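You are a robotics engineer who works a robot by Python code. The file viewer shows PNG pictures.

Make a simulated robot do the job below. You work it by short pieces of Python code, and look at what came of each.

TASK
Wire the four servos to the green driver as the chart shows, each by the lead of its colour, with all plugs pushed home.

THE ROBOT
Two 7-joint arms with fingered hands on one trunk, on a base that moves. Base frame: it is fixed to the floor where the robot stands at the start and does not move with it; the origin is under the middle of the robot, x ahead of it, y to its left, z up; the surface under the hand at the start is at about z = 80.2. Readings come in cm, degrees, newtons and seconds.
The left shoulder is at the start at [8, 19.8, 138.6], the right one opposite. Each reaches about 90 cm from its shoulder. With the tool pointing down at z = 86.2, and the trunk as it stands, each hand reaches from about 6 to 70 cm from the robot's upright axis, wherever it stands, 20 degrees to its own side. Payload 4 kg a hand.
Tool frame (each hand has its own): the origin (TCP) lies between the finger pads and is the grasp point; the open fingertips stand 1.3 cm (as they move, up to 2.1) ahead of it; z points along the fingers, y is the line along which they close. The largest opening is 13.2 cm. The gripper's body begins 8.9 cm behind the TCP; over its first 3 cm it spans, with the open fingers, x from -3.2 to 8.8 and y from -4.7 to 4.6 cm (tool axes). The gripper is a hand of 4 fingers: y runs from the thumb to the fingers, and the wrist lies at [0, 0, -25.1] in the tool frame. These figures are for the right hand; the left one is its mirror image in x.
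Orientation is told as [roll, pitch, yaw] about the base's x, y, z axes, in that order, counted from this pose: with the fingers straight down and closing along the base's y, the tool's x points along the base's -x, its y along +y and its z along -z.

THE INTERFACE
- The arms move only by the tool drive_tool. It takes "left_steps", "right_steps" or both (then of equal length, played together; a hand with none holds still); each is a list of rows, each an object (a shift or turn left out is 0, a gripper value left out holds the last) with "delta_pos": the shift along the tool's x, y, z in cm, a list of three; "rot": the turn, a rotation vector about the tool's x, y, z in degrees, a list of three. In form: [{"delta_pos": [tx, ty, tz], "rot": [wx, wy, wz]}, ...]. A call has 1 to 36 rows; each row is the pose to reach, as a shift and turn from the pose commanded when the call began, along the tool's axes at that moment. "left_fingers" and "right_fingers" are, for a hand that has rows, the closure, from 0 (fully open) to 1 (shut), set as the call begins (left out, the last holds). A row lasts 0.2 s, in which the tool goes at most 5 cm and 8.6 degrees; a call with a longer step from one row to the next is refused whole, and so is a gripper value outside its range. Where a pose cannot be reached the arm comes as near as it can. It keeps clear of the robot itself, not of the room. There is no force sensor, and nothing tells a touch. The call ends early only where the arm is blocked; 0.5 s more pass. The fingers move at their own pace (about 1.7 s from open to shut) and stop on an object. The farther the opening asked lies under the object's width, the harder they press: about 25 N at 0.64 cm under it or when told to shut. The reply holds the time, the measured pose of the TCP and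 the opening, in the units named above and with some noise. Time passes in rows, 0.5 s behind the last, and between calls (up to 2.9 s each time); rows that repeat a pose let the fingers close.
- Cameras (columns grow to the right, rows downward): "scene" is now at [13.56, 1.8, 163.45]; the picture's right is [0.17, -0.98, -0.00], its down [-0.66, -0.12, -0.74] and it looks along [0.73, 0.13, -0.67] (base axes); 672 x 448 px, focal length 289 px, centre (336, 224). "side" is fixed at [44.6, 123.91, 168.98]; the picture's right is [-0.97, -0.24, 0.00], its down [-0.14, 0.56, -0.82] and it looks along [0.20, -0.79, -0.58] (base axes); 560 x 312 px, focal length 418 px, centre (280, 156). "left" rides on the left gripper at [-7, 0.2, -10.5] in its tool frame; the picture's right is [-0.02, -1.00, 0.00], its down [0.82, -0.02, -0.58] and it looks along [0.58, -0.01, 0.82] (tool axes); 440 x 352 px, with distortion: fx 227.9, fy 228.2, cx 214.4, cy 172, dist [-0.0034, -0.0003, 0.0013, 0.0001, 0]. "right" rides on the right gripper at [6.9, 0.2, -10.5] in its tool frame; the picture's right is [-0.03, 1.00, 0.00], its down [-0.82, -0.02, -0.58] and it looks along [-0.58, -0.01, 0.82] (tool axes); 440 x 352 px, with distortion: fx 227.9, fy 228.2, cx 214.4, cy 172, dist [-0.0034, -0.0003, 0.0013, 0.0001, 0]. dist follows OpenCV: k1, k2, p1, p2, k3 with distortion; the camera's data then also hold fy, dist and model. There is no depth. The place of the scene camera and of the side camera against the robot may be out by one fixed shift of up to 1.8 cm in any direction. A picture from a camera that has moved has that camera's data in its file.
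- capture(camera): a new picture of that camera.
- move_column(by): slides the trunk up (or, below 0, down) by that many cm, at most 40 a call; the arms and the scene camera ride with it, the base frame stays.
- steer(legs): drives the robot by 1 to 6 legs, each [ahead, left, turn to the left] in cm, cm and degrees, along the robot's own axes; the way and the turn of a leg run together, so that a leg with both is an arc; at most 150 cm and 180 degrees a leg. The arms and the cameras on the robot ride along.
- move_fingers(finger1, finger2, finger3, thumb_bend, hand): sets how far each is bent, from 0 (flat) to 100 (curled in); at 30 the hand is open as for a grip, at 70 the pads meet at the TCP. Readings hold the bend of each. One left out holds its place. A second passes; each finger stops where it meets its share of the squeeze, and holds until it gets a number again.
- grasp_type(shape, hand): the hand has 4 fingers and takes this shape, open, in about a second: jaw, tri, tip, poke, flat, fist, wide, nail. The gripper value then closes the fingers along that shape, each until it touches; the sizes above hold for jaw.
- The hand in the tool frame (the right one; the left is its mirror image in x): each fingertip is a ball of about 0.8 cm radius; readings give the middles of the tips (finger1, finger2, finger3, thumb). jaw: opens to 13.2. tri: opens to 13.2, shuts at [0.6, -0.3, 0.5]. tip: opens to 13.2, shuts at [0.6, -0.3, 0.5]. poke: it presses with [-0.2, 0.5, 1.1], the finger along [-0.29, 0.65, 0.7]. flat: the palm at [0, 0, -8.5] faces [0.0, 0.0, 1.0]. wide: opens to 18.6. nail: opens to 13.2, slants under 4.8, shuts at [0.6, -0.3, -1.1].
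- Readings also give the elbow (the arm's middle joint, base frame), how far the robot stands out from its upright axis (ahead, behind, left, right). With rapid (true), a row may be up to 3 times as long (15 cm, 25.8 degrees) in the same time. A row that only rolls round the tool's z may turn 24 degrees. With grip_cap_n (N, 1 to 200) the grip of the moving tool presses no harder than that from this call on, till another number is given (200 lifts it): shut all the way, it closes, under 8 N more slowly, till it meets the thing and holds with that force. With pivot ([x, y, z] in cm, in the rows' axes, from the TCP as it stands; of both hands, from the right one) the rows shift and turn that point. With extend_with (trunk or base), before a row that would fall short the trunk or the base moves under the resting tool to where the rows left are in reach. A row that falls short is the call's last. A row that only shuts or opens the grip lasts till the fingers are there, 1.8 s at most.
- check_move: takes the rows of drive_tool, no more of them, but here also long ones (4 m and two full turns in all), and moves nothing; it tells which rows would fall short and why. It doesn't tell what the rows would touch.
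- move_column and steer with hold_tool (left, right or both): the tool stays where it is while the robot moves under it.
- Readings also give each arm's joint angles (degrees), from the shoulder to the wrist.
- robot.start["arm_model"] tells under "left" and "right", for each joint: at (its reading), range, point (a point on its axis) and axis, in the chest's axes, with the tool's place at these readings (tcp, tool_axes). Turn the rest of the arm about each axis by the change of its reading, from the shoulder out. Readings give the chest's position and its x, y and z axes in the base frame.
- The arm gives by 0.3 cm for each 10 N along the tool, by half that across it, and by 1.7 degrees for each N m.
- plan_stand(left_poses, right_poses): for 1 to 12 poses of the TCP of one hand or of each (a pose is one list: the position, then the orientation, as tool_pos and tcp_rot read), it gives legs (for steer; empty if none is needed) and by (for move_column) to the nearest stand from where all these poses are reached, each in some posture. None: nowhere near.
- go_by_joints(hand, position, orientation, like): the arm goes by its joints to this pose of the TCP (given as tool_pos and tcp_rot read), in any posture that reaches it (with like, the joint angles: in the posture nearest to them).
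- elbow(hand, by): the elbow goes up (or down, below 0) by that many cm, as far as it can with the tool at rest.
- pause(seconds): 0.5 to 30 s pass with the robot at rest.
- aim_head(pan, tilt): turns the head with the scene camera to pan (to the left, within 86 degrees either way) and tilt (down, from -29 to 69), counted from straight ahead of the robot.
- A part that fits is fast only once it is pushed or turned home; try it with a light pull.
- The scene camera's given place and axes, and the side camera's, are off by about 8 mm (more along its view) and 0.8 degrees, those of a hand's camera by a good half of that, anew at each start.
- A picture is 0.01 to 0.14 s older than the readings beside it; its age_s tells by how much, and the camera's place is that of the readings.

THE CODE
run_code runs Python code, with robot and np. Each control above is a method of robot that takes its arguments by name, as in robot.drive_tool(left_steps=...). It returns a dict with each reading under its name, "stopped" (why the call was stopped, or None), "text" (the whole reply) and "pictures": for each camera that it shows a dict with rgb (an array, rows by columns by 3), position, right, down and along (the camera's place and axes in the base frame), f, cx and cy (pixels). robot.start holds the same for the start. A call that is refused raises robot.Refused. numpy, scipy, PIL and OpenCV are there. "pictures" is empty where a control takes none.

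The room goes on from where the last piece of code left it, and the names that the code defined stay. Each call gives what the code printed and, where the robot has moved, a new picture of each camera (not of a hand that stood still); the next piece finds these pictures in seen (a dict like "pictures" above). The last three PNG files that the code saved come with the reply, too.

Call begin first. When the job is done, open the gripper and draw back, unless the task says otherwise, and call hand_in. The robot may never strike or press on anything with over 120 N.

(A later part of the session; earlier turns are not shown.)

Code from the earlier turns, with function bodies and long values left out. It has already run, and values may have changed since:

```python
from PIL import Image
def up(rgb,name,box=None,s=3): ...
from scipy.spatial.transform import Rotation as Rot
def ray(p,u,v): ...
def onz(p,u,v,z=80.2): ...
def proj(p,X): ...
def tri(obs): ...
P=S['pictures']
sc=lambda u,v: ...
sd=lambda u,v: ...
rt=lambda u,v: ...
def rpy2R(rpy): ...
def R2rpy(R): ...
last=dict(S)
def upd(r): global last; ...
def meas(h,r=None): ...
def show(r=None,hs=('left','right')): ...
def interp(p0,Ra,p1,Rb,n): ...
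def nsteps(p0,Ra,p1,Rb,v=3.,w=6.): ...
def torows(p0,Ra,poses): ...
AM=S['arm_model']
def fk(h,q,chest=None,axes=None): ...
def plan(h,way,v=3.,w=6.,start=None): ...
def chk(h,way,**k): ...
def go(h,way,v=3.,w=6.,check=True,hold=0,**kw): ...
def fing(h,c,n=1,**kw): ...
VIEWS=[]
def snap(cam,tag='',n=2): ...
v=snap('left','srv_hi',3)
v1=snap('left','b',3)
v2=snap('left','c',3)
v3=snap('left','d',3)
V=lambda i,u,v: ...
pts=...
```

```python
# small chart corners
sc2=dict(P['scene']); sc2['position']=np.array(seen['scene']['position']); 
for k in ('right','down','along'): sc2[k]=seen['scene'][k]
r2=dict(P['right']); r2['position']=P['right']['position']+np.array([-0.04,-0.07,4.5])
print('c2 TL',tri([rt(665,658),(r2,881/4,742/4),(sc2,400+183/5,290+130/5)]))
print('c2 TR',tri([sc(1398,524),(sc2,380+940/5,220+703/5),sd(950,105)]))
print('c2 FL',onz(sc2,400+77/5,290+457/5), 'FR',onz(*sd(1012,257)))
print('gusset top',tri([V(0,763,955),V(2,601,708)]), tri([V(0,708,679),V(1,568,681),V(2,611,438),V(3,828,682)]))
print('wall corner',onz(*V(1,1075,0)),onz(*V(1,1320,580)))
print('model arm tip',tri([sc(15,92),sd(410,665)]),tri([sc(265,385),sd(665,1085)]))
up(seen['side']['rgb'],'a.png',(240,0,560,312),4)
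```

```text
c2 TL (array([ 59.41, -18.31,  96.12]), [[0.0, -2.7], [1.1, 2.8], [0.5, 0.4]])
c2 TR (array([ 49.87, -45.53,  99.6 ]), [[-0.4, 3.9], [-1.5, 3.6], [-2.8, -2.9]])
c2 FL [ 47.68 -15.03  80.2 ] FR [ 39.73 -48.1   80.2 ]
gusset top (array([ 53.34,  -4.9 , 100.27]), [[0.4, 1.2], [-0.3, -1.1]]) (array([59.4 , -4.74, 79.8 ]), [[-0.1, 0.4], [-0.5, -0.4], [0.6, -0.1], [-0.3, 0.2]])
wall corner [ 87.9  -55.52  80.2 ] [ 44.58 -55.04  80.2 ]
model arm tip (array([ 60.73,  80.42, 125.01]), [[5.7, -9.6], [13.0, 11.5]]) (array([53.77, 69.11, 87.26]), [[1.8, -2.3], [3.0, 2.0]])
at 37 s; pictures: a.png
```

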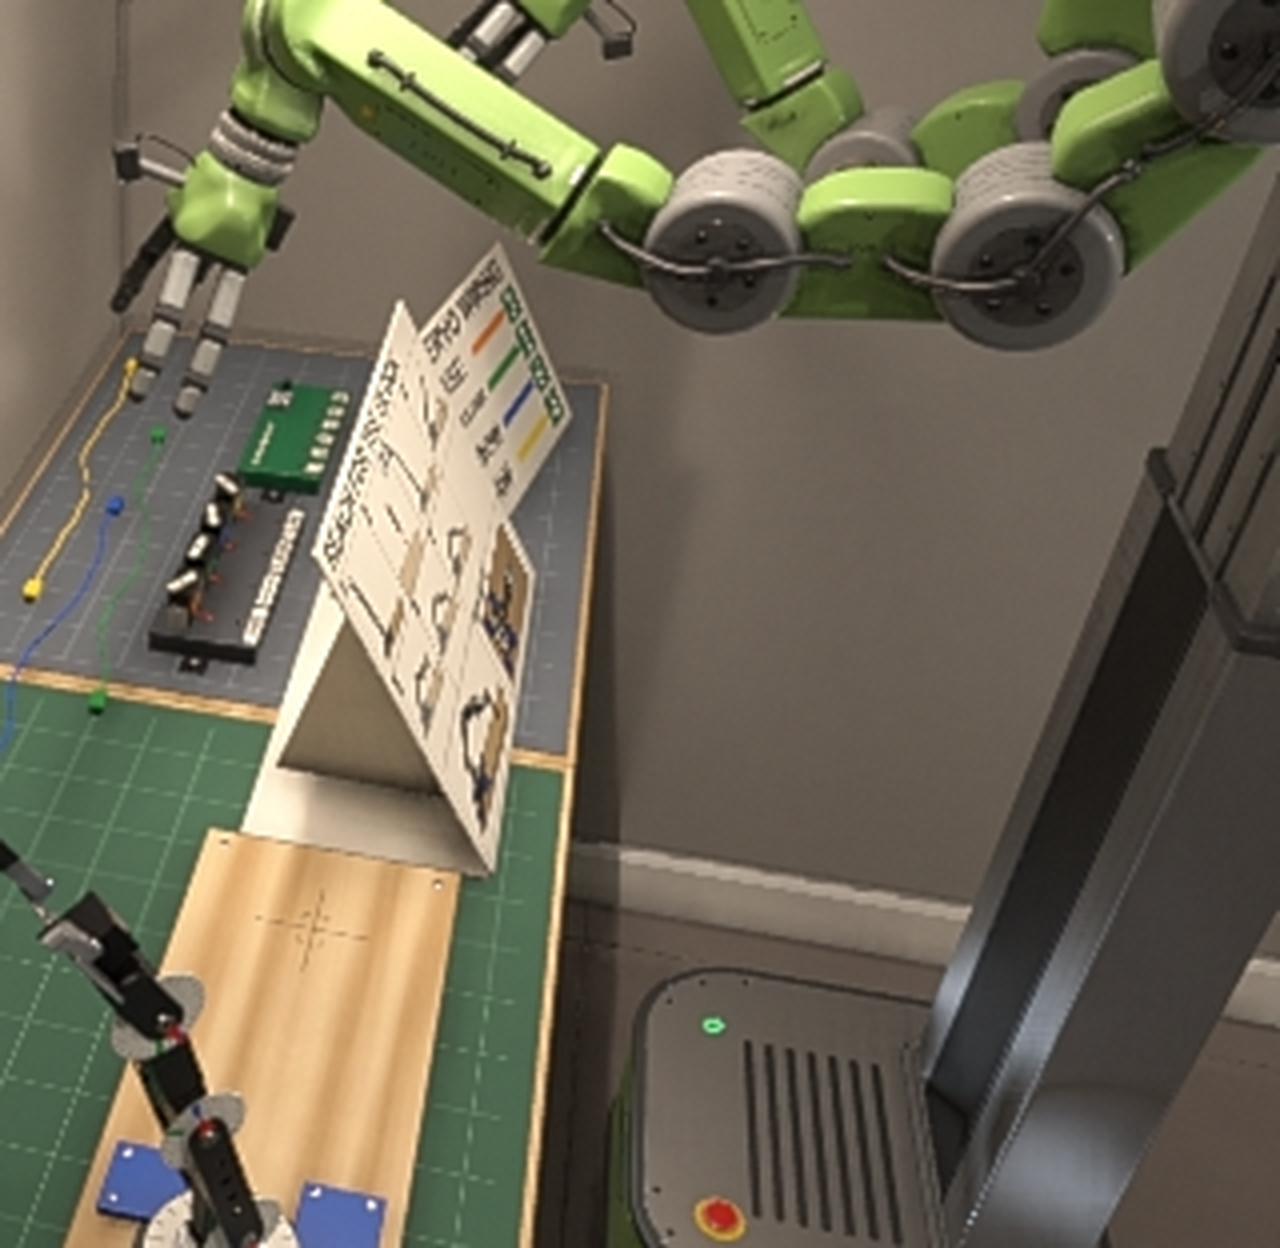

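```python
sdv=seen['side']
c2TR,e=tri([sc(1398,524),(sc2,380+940/5,220+703/5),(sdv,240+497/4,243/4)]);print(c2TR,e)
c2TL,e=tri([rt(665,658),(sc2,400+183/5,290+130/5),(sdv,240+421/4,330/4)]);print(c2TL,e)
from scipy.spatial import cKDTree
from scipy.optimize import least_squares
def quad(a,b,c,d,s=0.5):
    a,b,c,d=map(lambda x:np.array(x,float),(a,b,c,d))
    n=int(max(np.linalg.norm(b-a),np.linalg.norm(c-d))/s)+2; m=int(max(np.linalg.norm(d-a),np.linalg.norm(c-b))/s)+2
    u,v=np.meshgrid(np.linspace(0,1,n),np.linspace(0,1,m)); u=u.reshape(-1,1);v=v.reshape(-1,1)
    return (1-v)*((1-u)*a+u*b)+v*((1-u)*d+u*c)
def boxpts(lo,hi,s=0.3):
    x0,y0,z0=lo;x1,y1,z1=hi
    return np.vstack([quad((x0,y0,z1),(x1,y0,z1),(x1,y1,z1),(x0,y1,z1),s),quad((x0,y0,z0),(x1,y0,z0),(x1,y0,z1),(x0,y0,z1),s),quad((x0,y1,z0),(x1,y1,z0),(x1,y1,z1),(x0,y1,z1),s),quad((x0,y0,z0),(x0,y1,z0),(x0,y1,z1),(x0,y0,z1),s),quad((x1,y0,z0),(x1,y1,z0),(x1,y1,z1),(x1,y0,z1),s)])
OBS={}
def setobs(k,p): OBS[k]=cKDTree(p)
setobs('chart',np.vstack([quad((42.7,-12.6,80.2),(42.9,28.5,80.2),(57.6,28.5,108.2),(57.3,-12.6,108.2)),quad((43,-4.8,80.2),(60.2,-4.8,80.2),(53.8,-4.8,100.6),(53.6,-4.8,100.6)),quad((43,20.6,80.2),(60.4,20.6,80.2),(53.8,20.6,100.6),(53.6,20.6,100.6))]))
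setobs('chart2',np.vstack([quad((46.8,-15.8,80.2),(40.3,-46.5,80.2),c2TR+[.5,-.5,.7],c2TL+[.5,.5,.7]),quad((45.5,-22,80.2),(58,-25,80.2),(53.5,-24,94.5),(53.4,-24,94.5)),quad((41.5,-40,80.2),(54,-43,80.2),(49.5,-42,94.5),(49.4,-42,94.5))]))
setobs('servo',np.vstack([boxpts((63.9,-16.2,80.2),(74.3,7.6,82.2)),boxpts((70.3,-16,82.2),(73.3,7,86.6))]))
setobs('driver',np.vstack([boxpts((63.3,-42.8,80.2),(72.8,-22.2,82.4)),boxpts((69.5,-42,82.4),(72.3,-36.3,84))]))
setobs('kit',np.vstack([boxpts((42,28,80.2),(66,82,82.2),1.),boxpts((45,58,82),(66,95,128),1.5)]))
WALLX=95.0; WALLY=-57.0
def seg(a,b,r,s=1.0):
    n=int(np.linalg.norm(np.array(b)-np.array(a))/s)+2
    return np.c_[np.linspace(a,b,n),np.full(n,r)]
def handspheres(h,half=2.0):
    sx=1 if h=='right' else -1
    L={}
    L['body']=np.array([[x,y,z,2.0] for x in(-1.5,1.5) for y in (-2.7,0,2.7) for z in (-10.5,-12.5,-14)]+[[-3.9*sx,y,z,1.5] for y in(-1,1) for z in(-12.5,-14)])
    L['cam']=np.vstack([seg([3*sx,0,-13],[7.5*sx,0,-12],1.0),[[7.6*sx,0,-11.5,2.0]]])
    L['neck']=np.vstack([seg([0,0,-16],[0,0,-19],3.6),seg([0,0,-21],[0,0,-25.1],4.8)])
    F=[]
    for x in(-1.8,1.8):
        for sy in(-1,1):
            k=4.6+max(0,half-2)*0.35
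            F+= [seg([x,sy*half,0.5],[x,sy*(half+1.5-0.22*max(0,half-2)),-1.2],0.85,.5),seg([x,sy*(half+1.5-0.22*max(0,half-2)),-1.2],[x,sy*k,-4.3],0.95,.5),seg([x,sy*k,-4.3],[x,sy*3.3,-9],1.1,.5)]
    L['fing']=np.vstack(F)
    return L
def spheres(h,q,chest=None,axes=None,half=2.0):
    p,R,pt=fk(h,q,chest,axes)
    L={k:np.c_[v[:,:3]@R.T+p,v[:,3]] for k,v in handspheres(h,half).items()}
    L['upper']=np.vstack([seg(pt[1],pt[2],6.3),seg(pt[2],pt[3],6.0),seg(pt[3],pt[4],5.0)])
    L['fore']=seg(pt[4],pt[5],4.5)
    return L
def clearance(L,skip=()):
    out=[]
    for k,s in L.items():
        for o,t in OBS.items():
            if (k,o) in skip: continue
            out.append((float(np.min(t.query(s[:,:3])[0]-s[:,3])),k,o))
        out.append((float(np.min(WALLX-s[:,0]-s[:,3])),k,'wall')); out.append((float(np.min(s[:,1]-s[:,3]-WALLY)),k,'wallR'))
        if (k,'table') not in skip: out.append((float(np.min(s[:,2]-s[:,3]-80.2)),k,'table'))
    out.sort(); return out
def fmt(c,n=4): return ', '.join('%s-%s %.1f'%(k,o,d) for d,k,o in c[:n])
def ik(h,p,R,q0,chest=None,axes=None,wreg=0.002):
    lo=np.array([r[0] for r in AM[h]['range']]);hi=np.array([r[1] for r in AM[h]['range']])
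    q0=np.clip(np.array(q0,float),lo+.01,hi-.01)
    def f(q):
        pp,RR,_=fk(h,q,chest,axes)
        return np.r_[pp-p,Rot.from_matrix(RR@R.T).as_rotvec()*30,wreg*(q-q0)]
    s=least_squares(f,q0,bounds=(lo,hi),xtol=1e-6,ftol=1e-8)
    return s.x,np.linalg.norm(s.fun[:6])
def cur(h): return clearance(spheres(h,last[h+'_joint angles'],half=last[h+'_opening']/2+0.8))
print(fmt(cur('left')),'|',fmt(cur('right')))
for bx in (0,5,10,15,20):
  for lean in (0,15):
    R=rpy2R([0,lean,0]); p=np.array([66.6,4.2,84.1])-R@np.array([-1.8,0,.5])
    q,e=ik('left',p,R,last['left_joint angles'],chest=[bx+.4,0,143]); print(bx,lean,q,round(e,2),fmt(clearance(spheres('left',q,[bx+.4,0,143]))))
```

```text
[ 50.16 -45.25 100.79] [[0.7, -0.0], [-0.6, -0.1], [0.0, 0.1]]
[ 54.99 -17.62 102.12] [[12.1, 16.7], [4.8, 3.1], [0.1, 2.2]]
fing-chart 10.0, body-chart 14.0, neck-chart 17.5, fing-wall 18.2 | fing-chart2 15.3, fing-chart 15.4, fing-wallR 16.3, neck-wallR 20.1
0 0 [-15.39  60.02 -12.09  18.84 158.78  75.74 -95.88] 2.26 fore-chart -0.3, neck-chart 0.1, fing-servo 2.0, body-chart 3.8
0 15 [ -13.89   61.93  -12.11   18.83  157.14   89.63 -103.42] 6.78 neck-chart 0.8, fore-chart 1.8, body-chart 2.2, fing-servo 4.1
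5 0 [-16.8   39.46   7.67  27.72 153.84  89.04 -99.4 ] 0.0 fore-chart -1.0, fing-servo 1.1, neck-chart 2.6, fing-table 3.1
5 15 [ -15.     60.46  -12.09   18.83  156.22   92.68 -103.72] 3.44 fore-chart 2.2, fing-servo 2.5, fing-table 4.5, neck-chart 4.6
10 0 [ -18.48   18.94   22.72   41.57  149.21  100.06 -102.34] 0.0 fore-chart -2.0, fing-servo 1.1, neck-chart 2.6, fing-table 3.1
10 15 [ -16.29   58.4   -11.61   18.9   155.35   95.66 -103.88] 0.19 fing-servo 1.1, fore-chart 2.5, fing-table 3.1, upper-chart 5.7
15 0 [ -20.52    5.23   29.79   52.69  146.36  106.2  -103.14] 0.0 fore-chart -2.6, fing-servo 1.1, neck-chart 2.6, fing-table 3.1
15 15 [ -17.87   24.34   21.47   33.51  146.68  114.58 -110.33] 0.0 fore-chart -0.6, fing-servo 1.1, upper-chart 2.3, fing-table 3.1
20 0 [ -23.05   -5.85   33.54   62.84  144.42  110.13 -102.55] 0.0 fore-chart -3.0, fing-servo 1.1, neck-chart 2.6, fing-table 3.0
20 15 [ -19.78    8.32   31.97   44.18  143.    122.08 -112.19] 0.0 fore-chart -1.9, fing-servo 1.1, upper-chart 1.3, fing-table 3.0
at 37 s; pictures: none, as the robot has not moved
```

```python
r=upd(robot.grasp_type(shape='tip',hand='left')); r=fing('left',0.88)
ims=[]
for f2,f3 in ((0,0),(10,10),(20,20),(30,30),(45,45),(85,30),(100,30),(100,100)):
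    r=upd(robot.move_fingers(finger2=f2,finger3=f3,hand='left')); print(f2,f3,r['left_bend'],r['left_fingertips'])
    if (f2,f3) in((0,0),(20,20),(100,30),(100,100)): ims.append(robot.capture(camera='left')['pictures']['left']['rgb'])
Image.fromarray(np.vstack([np.hstack(ims[:2]),np.hstack(ims[2:])])).resize((1320,1056),Image.LANCZOS).save('a.png')
```

```text
0 0 [65.0, 37.0, 37.0, 65.0] [[-1.79, 1.58, 0.51], [1.87, 6.35, 0.61], [1.81, -6.26, 0.54], [-1.83, -1.66, 0.53]]
10 10 [65.0, 14.0, 14.0, 65.0] [[-1.79, 1.58, 0.51], [1.84, 9.19, -0.36], [1.72, -9.06, -0.39], [-1.81, -1.48, 0.51]]
20 20 [65.0, 20.0, 20.0, 65.0] [[-1.79, 1.58, 0.51], [1.8, 8.51, 0.0], [1.75, -8.46, 0.03], [-1.79, -1.51, 0.5]]
30 30 [65.0, 30.0, 30.0, 65.0] [[-1.79, 1.58, 0.51], [1.78, 7.41, 0.51], [1.82, -7.44, 0.53], [-1.79, -1.51, 0.5]]
45 45 [65.0, 40.0, 40.0, 65.0] [[-1.79, 1.58, 0.51], [1.83, 5.62, 0.51], [1.78, -5.68, 0.59], [-1.79, -1.51, 0.5]]
85 30 [65.0, 73.0, 31.0, 65.0] [[-1.79, 1.58, 0.51], [1.79, 0.51, -0.35], [1.84, -7.21, 0.56], [-1.79, -1.51, 0.5]]
100 30 [65.0, 94.0, 29.0, 66.0] [[-1.79, 1.58, 0.51], [1.86, -2.24, -3.19], [1.77, -7.55, 0.61], [-1.76, -1.51, 0.5]]
100 100 [65.0, 100.0, 58.0, 36.0] [[-1.79, 1.58, 0.51], [1.86, -2.15, -4.39], [1.81, -2.43, 1.1], [-1.79, -1.62, 0.49]]
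at 50 s; pictures: scene, left, side, a.png
```

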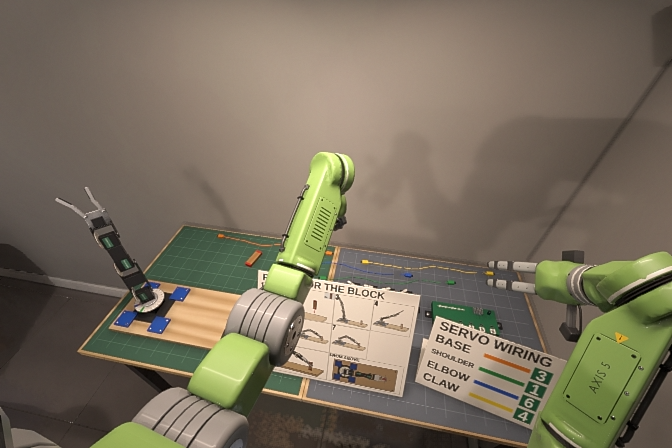

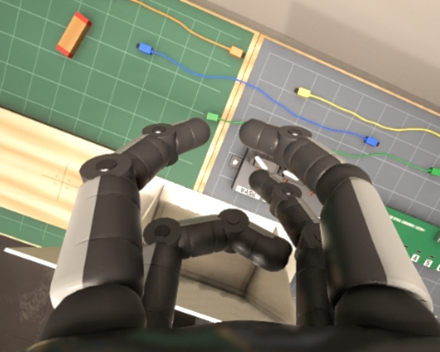

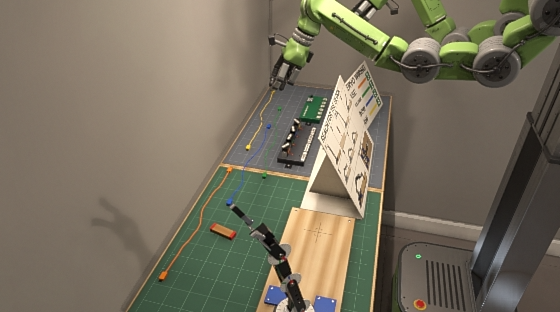

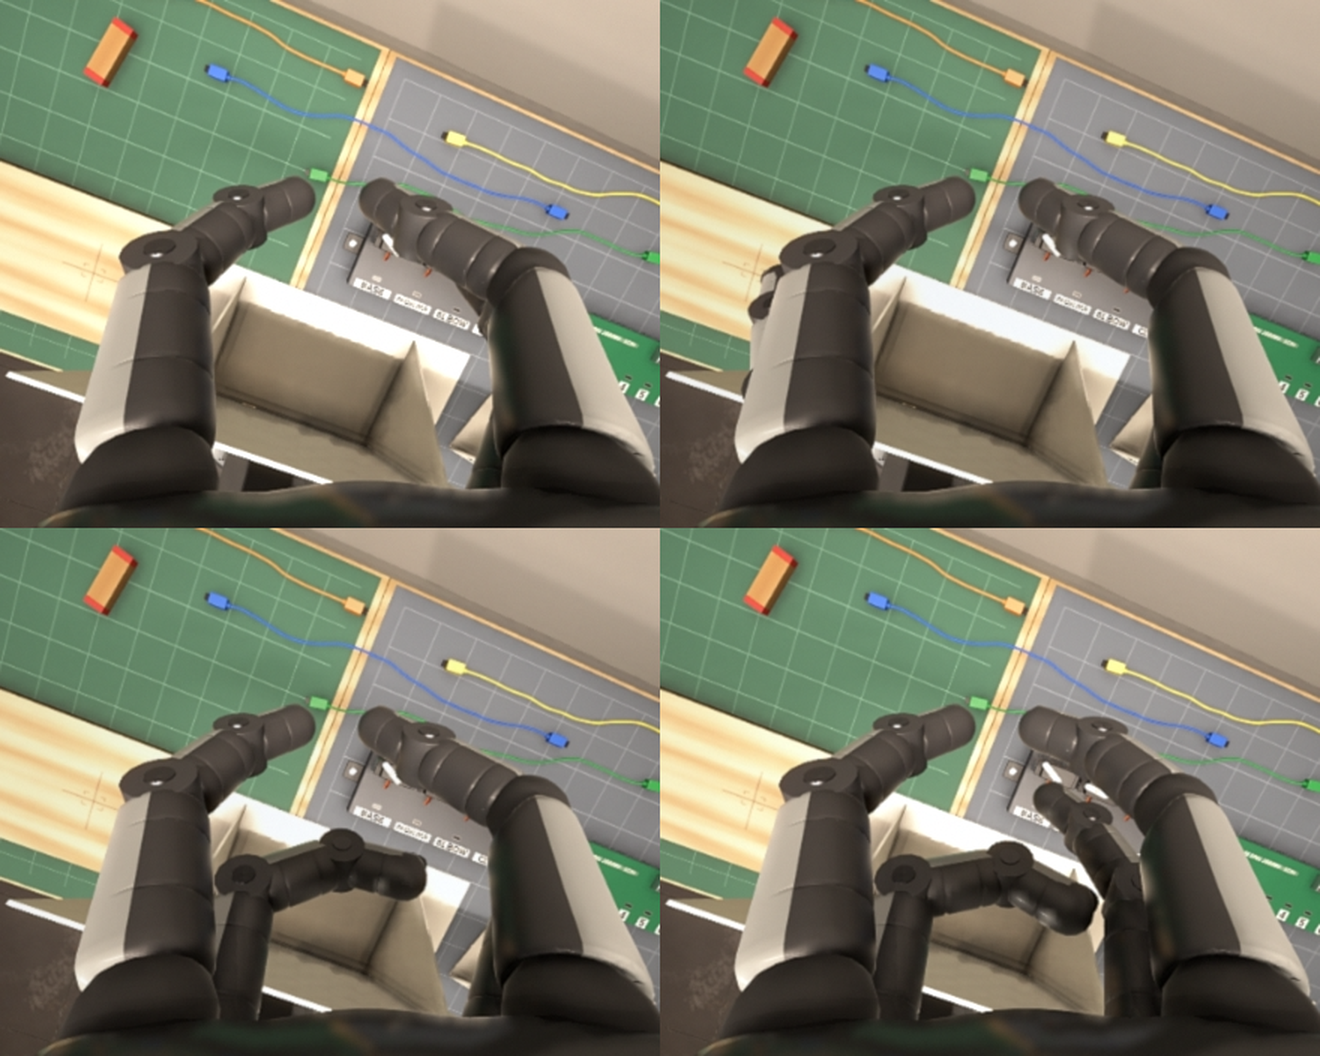

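```python
ims=[]
for i in range(2):
    r=upd(robot.pause(seconds=1.5)); print(r['left_bend'],r['left_fingertips'],r['left_opening'])
ims.append(robot.capture(camera='left')['pictures']['left']['rgb'])
s1=robot.capture(camera='side')['pictures']['side']['rgb']
r=upd(robot.move_fingers(finger2=0,finger3=0,hand='left')); r=upd(robot.pause(seconds=4)); print(r['left_bend'],r['left_fingertips'],r['left_opening'])
ims.append(robot.capture(camera='left')['pictures']['left']['rgb'])
Image.fromarray(np.hstack(ims)).resize((1320,528),Image.LANCZOS).save('a.png')
up(s1,'b.png',(250,20,340,120),7)
```

```text
[65.0, 99.0, 82.0, 37.0] [[-1.79, 1.58, 0.51], [1.73, -1.76, -4.31], [1.8, 1.12, -1.06], [-1.84, -1.51, 0.5]] 1.59
[65.0, 99.0, 84.0, 37.0] [[-1.79, 1.58, 0.51], [1.82, -1.83, -4.39], [1.78, 1.27, -1.6], [-1.84, -1.51, 0.5]] 1.59
[65.0, 10.0, 0.0, 65.0] [[-1.79, 1.58, 0.51], [1.76, 9.51, -0.69], [1.83, -10.34, -1.34], [-1.84, -1.51, 0.5]] 1.59
at 58 s; pictures: scene, side, a.png, b.png
```

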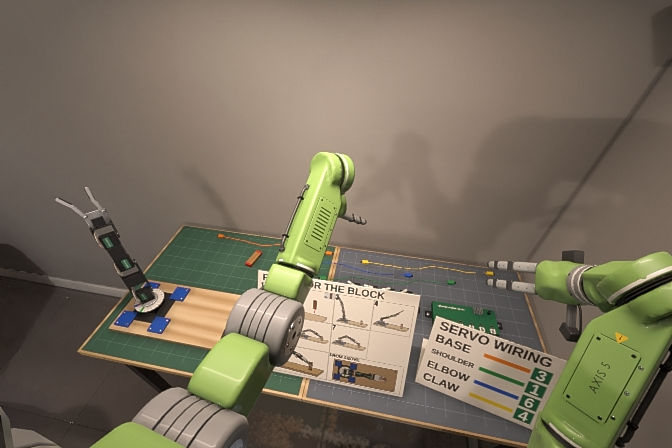

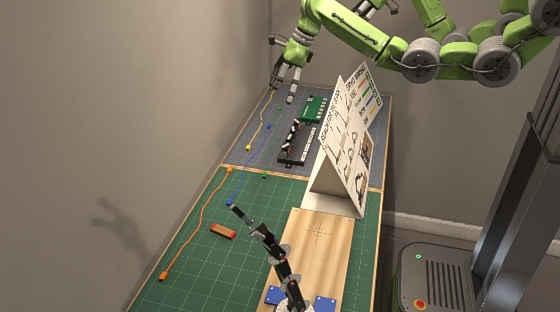

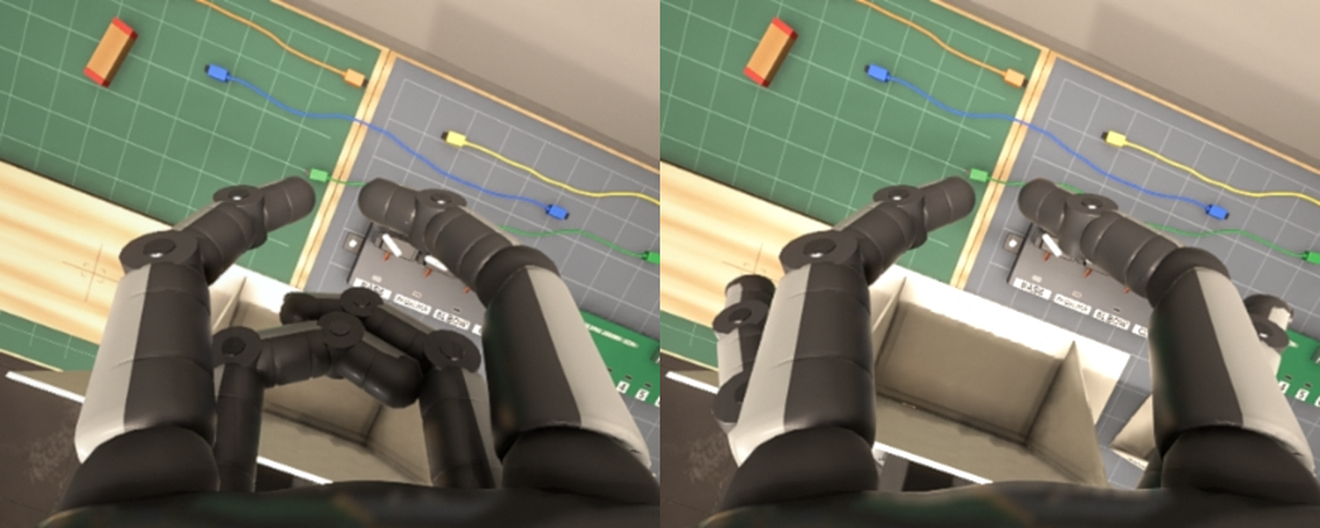

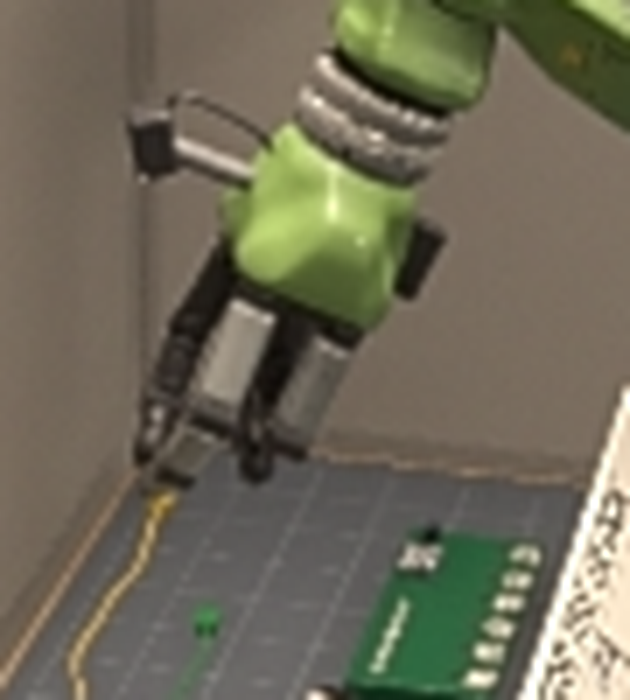

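```python
r=upd(robot.grasp_type(shape='jaw',hand='left')); r=fing('left',0.0)
r=go('left',[([65,16,114],[0,-30,0])]); show(hs=['left'])
r=upd(robot.steer(legs=[[15,0,0]])); show(); print(r['text'][:200])
print(fmt(cur('left')),'|',fmt(cur('right')))
v=snap('left','e',3)
for k in ('screwSL','sBASE','grL','orR','yeL'):
    X,_=tri(pts[k]); print(k,X,proj(v,X)*3)
up(v['rgb'],'a.png',None,3)
```

```text
t 61.7 stopped None base [0.12, 0.05, 0.1] chest [0.33, -0.04, 143.02]
  left [65.12, 16.05, 114.02] [-0.3, -30.1, 0.6] open 13.2 elb [25.45, 18.46, 120.62] q [-4.8, 4.6, 54.4, 67.1, 137.8, 118.2, -125.5]
t 63.8 stopped None base [14.51, 0.07, -0.3] chest [15.02, -0.1, 143.04]
  left [79.89, 15.88, 113.79] [-0.2, -30.1, 0.4] open 13.2 elb [40.13, 17.92, 120.56] q [-4.9, 4.5, 54.5, 67.2, 137.6, 118.2, -125.5]
  right [69.71, -32.08, 119.89] [0.1, -39.8, -0.1] open 13.2 elb [32.8, -23.88, 117.69] q [21.8, -12.3, 58.8, 95.1, 147.3, 130.0, 29.3]
time: 63.8
left_tool_pos: [79.89, 15.88, 113.79]
left_tcp_rot: [-0.2, -30.1, 0.4]
left_opening: 13.2
left_shape: jaw
left_bend: [30.0, 30.0, 30.0, 30.0]
left_fingertips: [[-1.83, 7.4, 0.64], [1.77, 7.
upper-chart 12.0, fore-chart 12.5, cam-wall 12.6, fing-wall 12.7 | fing-wallR 16.3, fing-chart 18.3, upper-chart2 19.1, fore-chart2 19.7
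screwSL [69.33  8.7  80.34] [734.79 622.55]
sBASE [66.26  4.21 81.82] [802.79 674.32]
grL [75.89 16.14 80.54] [629.19 525.23]
orR [88.37 16.11 80.41] [634.57 337.46]
yeL [86.3   1.56 80.58] [852.08 375.45]
at 64 s; pictures: scene, right, left, side, a.png
```

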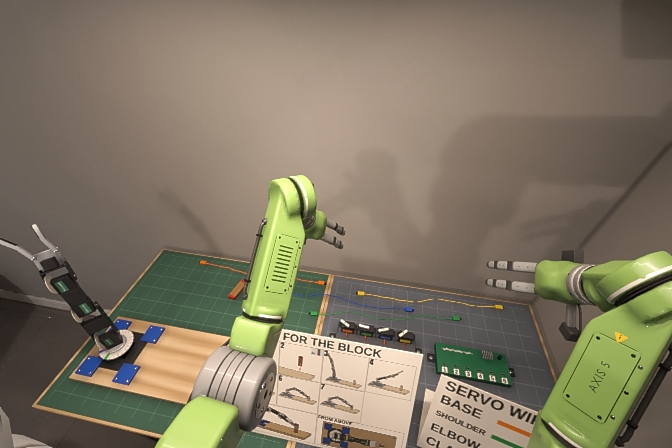

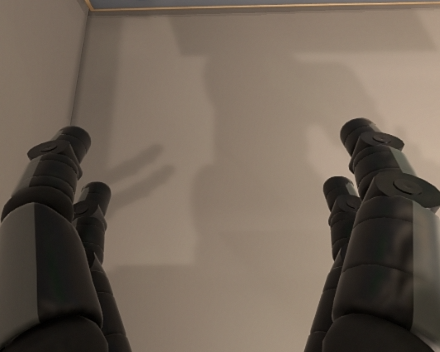

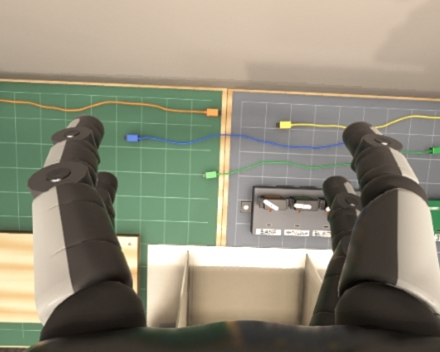

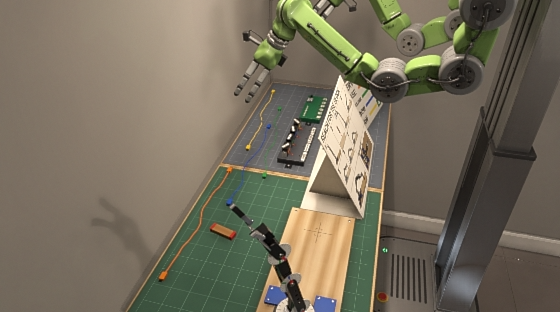

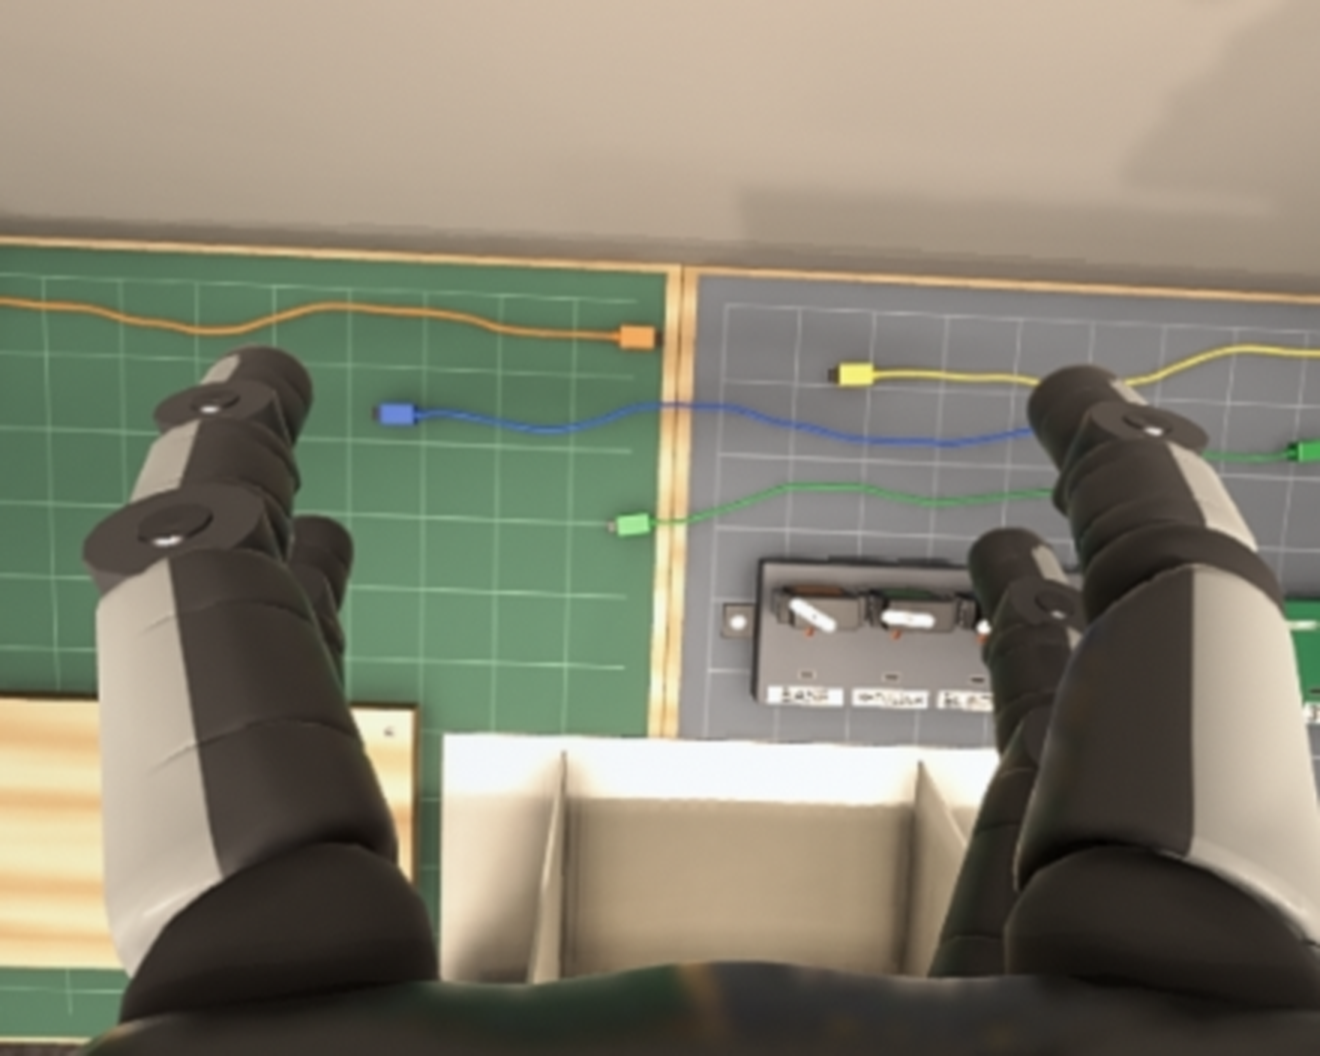

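```python
def predict(h,poses,half=None,skip=(),q=None,chest=None,axes=None):
    q=np.array(last[h+'_joint angles']) if q is None else q; out=[]
    half=last[h+'_opening']/2+0.8 if half is None else half
    for p,R in poses:
        q,e=ik(h,p,R,q,chest,axes); c=clearance(spheres(h,q,chest,axes,half),skip); out.append((q,e,c))
    return out
def worst(out):
    d={}
    for q,e,c in out:
        for x,k,o in c: d[(k,o)]=min(d.get((k,o),99),x)
    return sorted((x,k,o) for (k,o),x in d.items())
def pre(h,way,**k):
    p0,Ra,poses=plan(h,way,4,10); o=predict(h,poses,**k)
    print('pre',h,'ikerr %.2f'%max(e for q,e,c in o),'q',o[-1][0].round(0),fmt(worst(o),5)); return o
r=upd(robot.elbow(hand='left',by=15)); show(hs=['left']); print(r['text'][:300])
for w in ([([76,8,100],[0,-10,0])],[([76,8,94],[0,0,0])],[([74,8,92],[0,10,0])]):
    pre('left',w); print(chk('left',w))
```

```text
t 65.2 stopped None base [14.49, 0.07, -0.3] chest [14.83, -0.02, 143.36]
  left [79.58, 15.81, 113.94] [-0.2, -30.2, 0.4] open 13.2 elb [37.1, 18.27, 128.67] q [-4.9, -9.0, 93.9, 25.0, 148.7, 95.4, -113.7]
time: 65.2
left_tool_pos: [79.58, 15.81, 113.94]
left_tcp_rot: [-0.2, -30.2, 0.4]
left_opening: 13.2
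left_shape: jaw
left_bend: [30.0, 30.0, 30.0, 30.0]
left_fingertips: [[-1.83, 7.4, 0.64], [1.77, 7.45, 0.46], [1.81, -7.43, 0.56], [-1.71, -7.34, 0.45]]
left_joint angles: [-4.9, -9.0, 93.9, 25.0, 14
pre left ikerr 0.00 q [ -13.    9.   71.   12.  148.   99. -107.] body-chart 11.5, cam-wall 11.5, fore-chart 11.6, fing-servo 11.8, upper-chart 12.0
every row is in reach
pre left ikerr 0.00 q [ -12.   28.   47.    6.  151.   97. -107.] fing-servo 6.1, fore-chart 9.4, cam-wall 9.4, upper-chart 9.4, fing-table 12.5
every row is in reach
pre left ikerr 0.00 q [ -12.   44.   25.    6.  151.  101. -110.] fing-servo 4.3, upper-chart 9.2, fore-chart 9.5, cam-wall 9.5, fing-table 10.1
every row is in reach
at 65 s; pictures: scene, side
```

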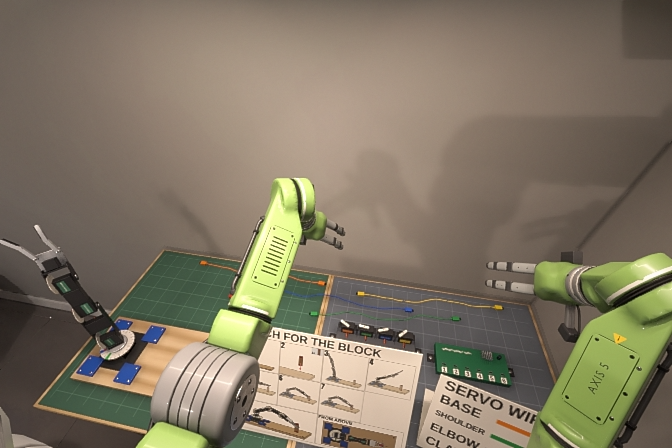

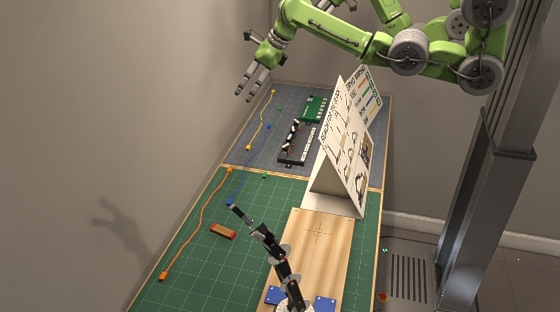

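```python
def sgo(h,way,minc=1.0,skip=(),half=None,verbose=True,**kw):
    p0,Ra,poses=plan(h,way,3,8); o=predict(h,poses,skip=skip,half=half); w=worst(o)
    if w[0][0]<minc: print('NOT MOVED (clearance)',fmt(w,5)); return None
    r=go(h,way,**kw)
    if r is not None and verbose:
        p,R=meas(h); print(h,p,R2rpy(R),'q',np.array(last[h+'_joint angles']).round(0),'pred',o[-1][0].round(0),'z',last['chest position'][2],'|',fmt(clearance(spheres(h,last[h+'_joint angles'],half=half or last[h+'_opening']/2+.8),skip),3))
    return r
sgo('left',[([75,6,102],[0,-12,0])],hold=2); a=snap('left','f',3)
sgo('left',[([73,3,95],[0,-5,0])],hold=2); b=snap('left','g',3)
up(a['rgb'],'a.png',None,3);up(b['rgb'],'b.png',None,3)
```

```text
left [ 74.89   6.1  102.12] [ -0.2 -11.9   0.1] q [ -16.    4.   74.   21.  143.  107. -108.] pred [ -16.    4.   77.   14.  146.  100. -105.] z 141.84 | body-chart 10.7, fore-chart 11.7, upper-chart 11.9
left [73.29  3.   94.82] [ 0.2 -5.2  0.2] q [ -19.   12.   60.   18.  146.  102. -102.] pred [ -19.   12.   61.   17.  147.  102. -103.] z 141.84 | fing-servo 6.6, fore-chart 7.2, upper-chart 8.3
at 69 s; pictures: scene, left, side, a.png, b.png
```

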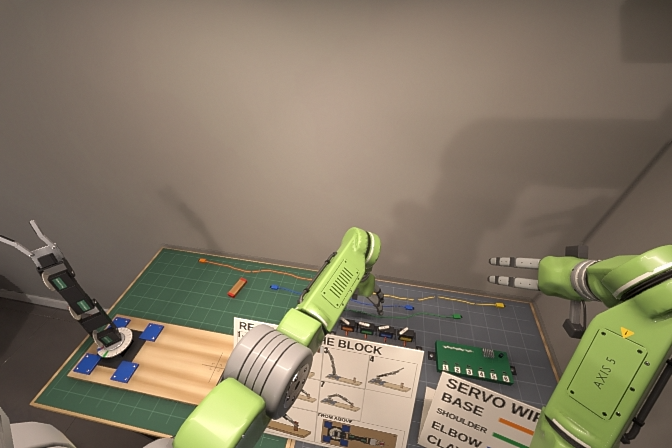

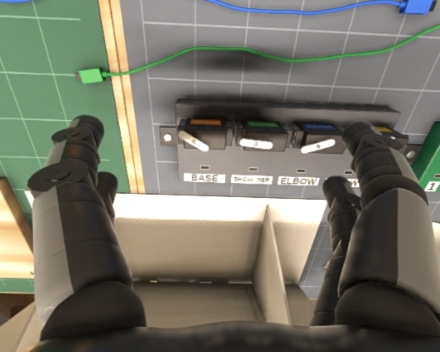

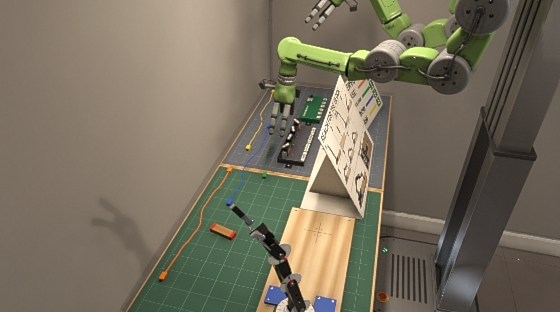

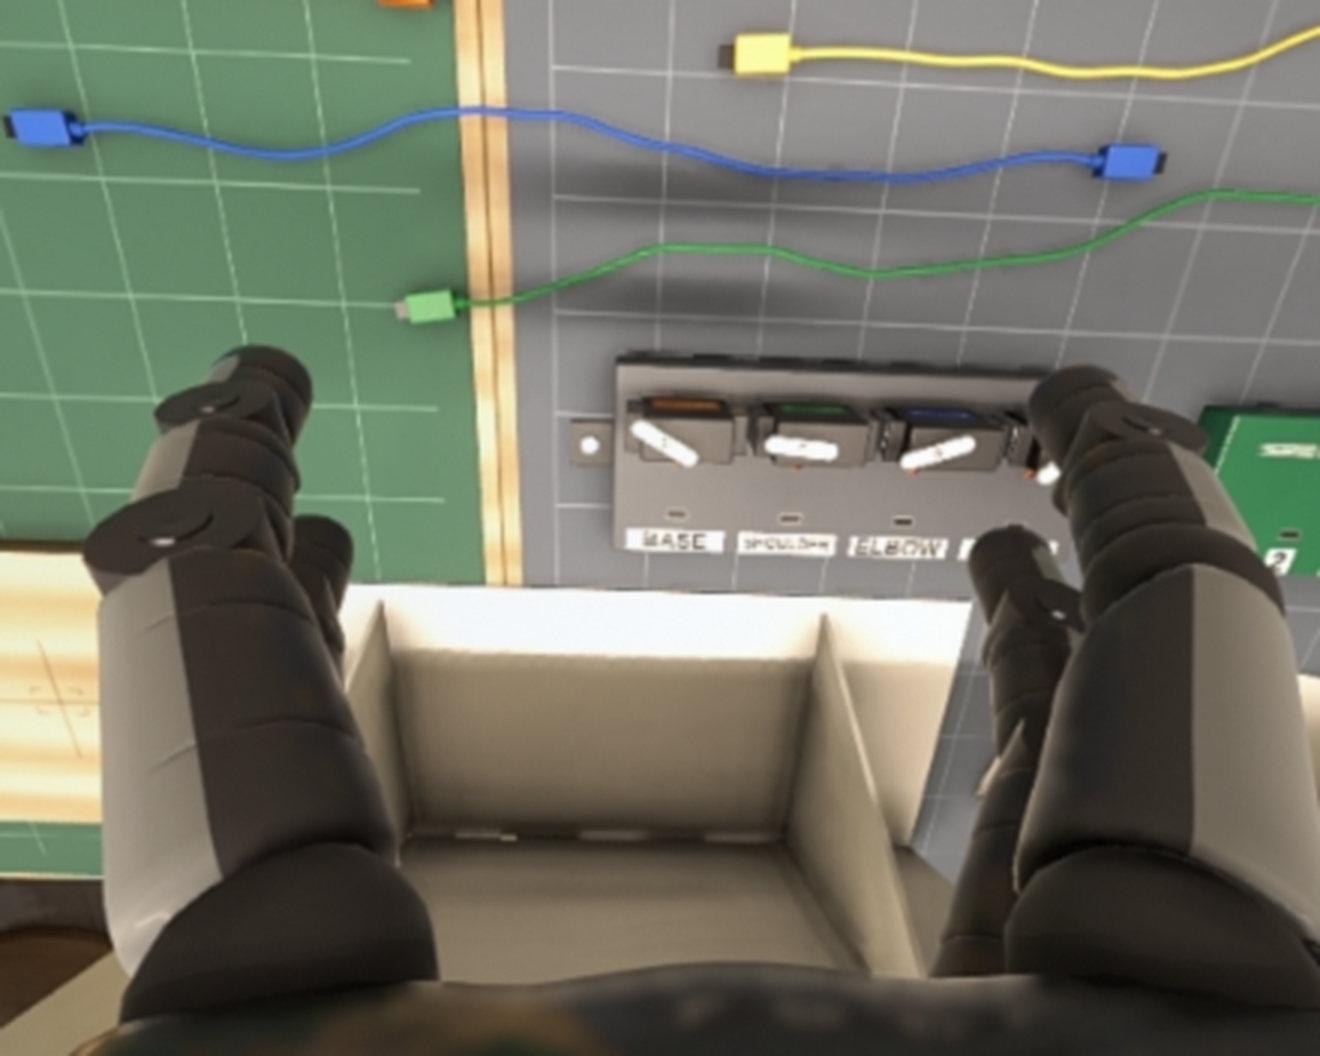

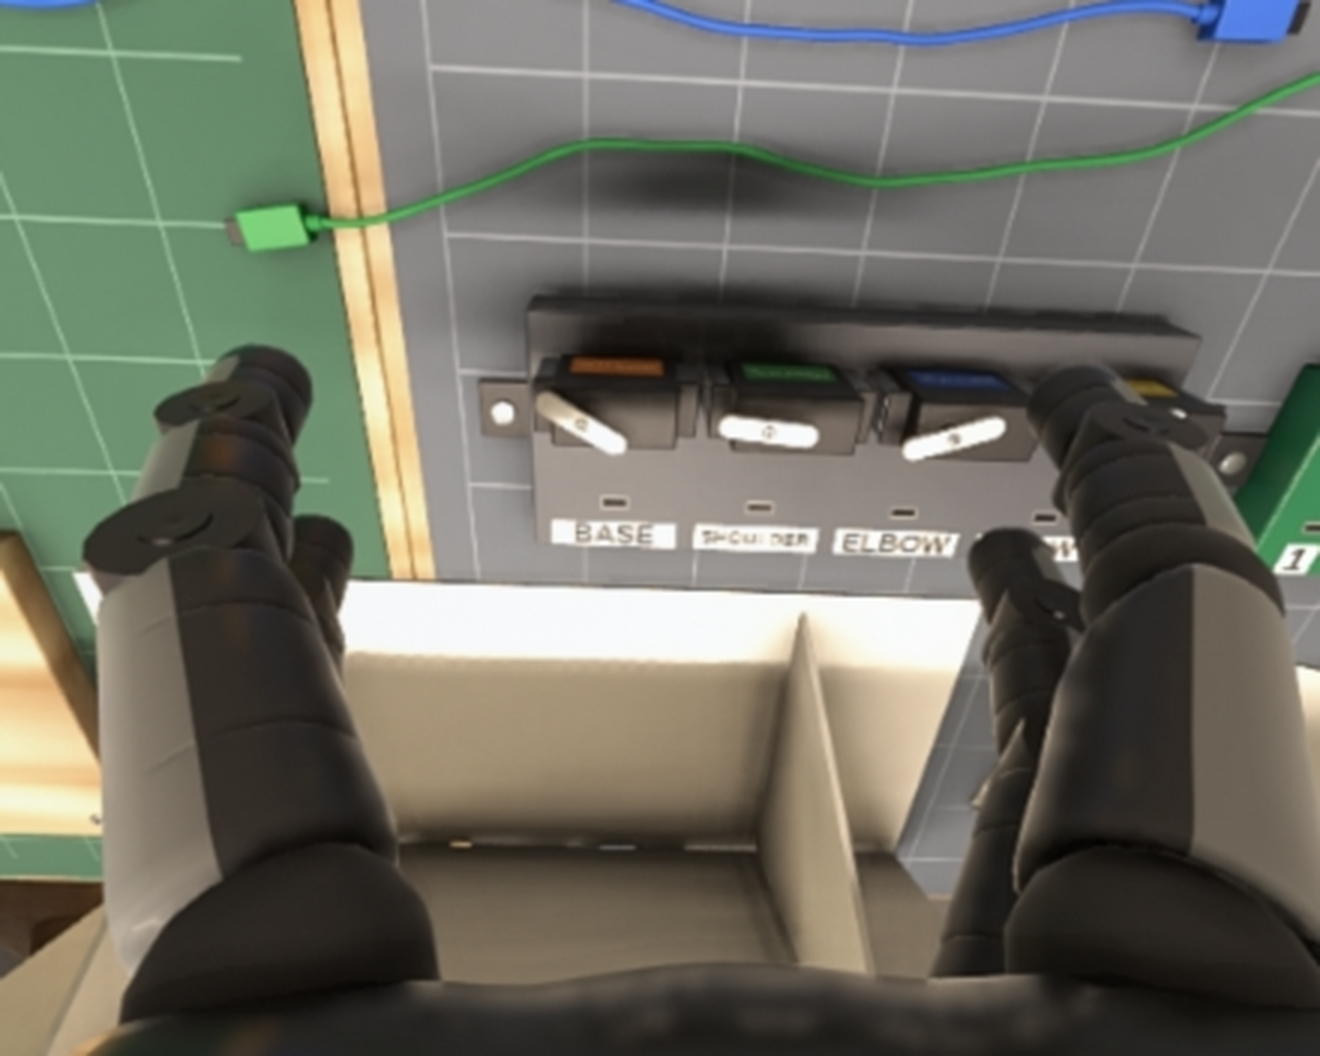

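```python
sgo('left',[([76,6,97],[0,0,45])],hold=2); a=snap('left','h',3)
sgo('left',[([76,10,95],[0,0,90])],hold=2); b=snap('left','i',3)
sgo('left',[([76.5,17,88],[0,0,90])],hold=2); c=snap('left','j',3)
up(b['rgb'],'b.png',None,3);up(c['rgb'],'c.png',None,3)
```

```text
left [76.03  5.97 96.87] [ 0.2  0.2 44.6] q [-14.  26.  48.  17. 144. 112. -67.] pred [-14.  26.  48.  16. 145. 109. -66.] z 141.36 | upper-chart 8.6, fore-chart 9.0, fing-servo 9.5
left [75.96 10.05 95.03] [-0.3  0.2 90.2] q [-10.  22.  44.  26. 143. 113. -27.] pred [-10.  24.  43.  25. 143. 112. -26.] z 141.36 | upper-chart 6.3, fore-chart 6.7, fing-servo 7.5
left [76.47 16.94 88.23] [ 0.   0.  90.1] q [ -3.  27.  31.  25. 149. 100. -28.] pred [ -3.  29.  30.  24. 150.  99. -27.] z 141.36 | upper-chart 2.9, fore-chart 3.0, fing-table 6.7
at 74 s; pictures: scene, left, side, b.png, c.png
```

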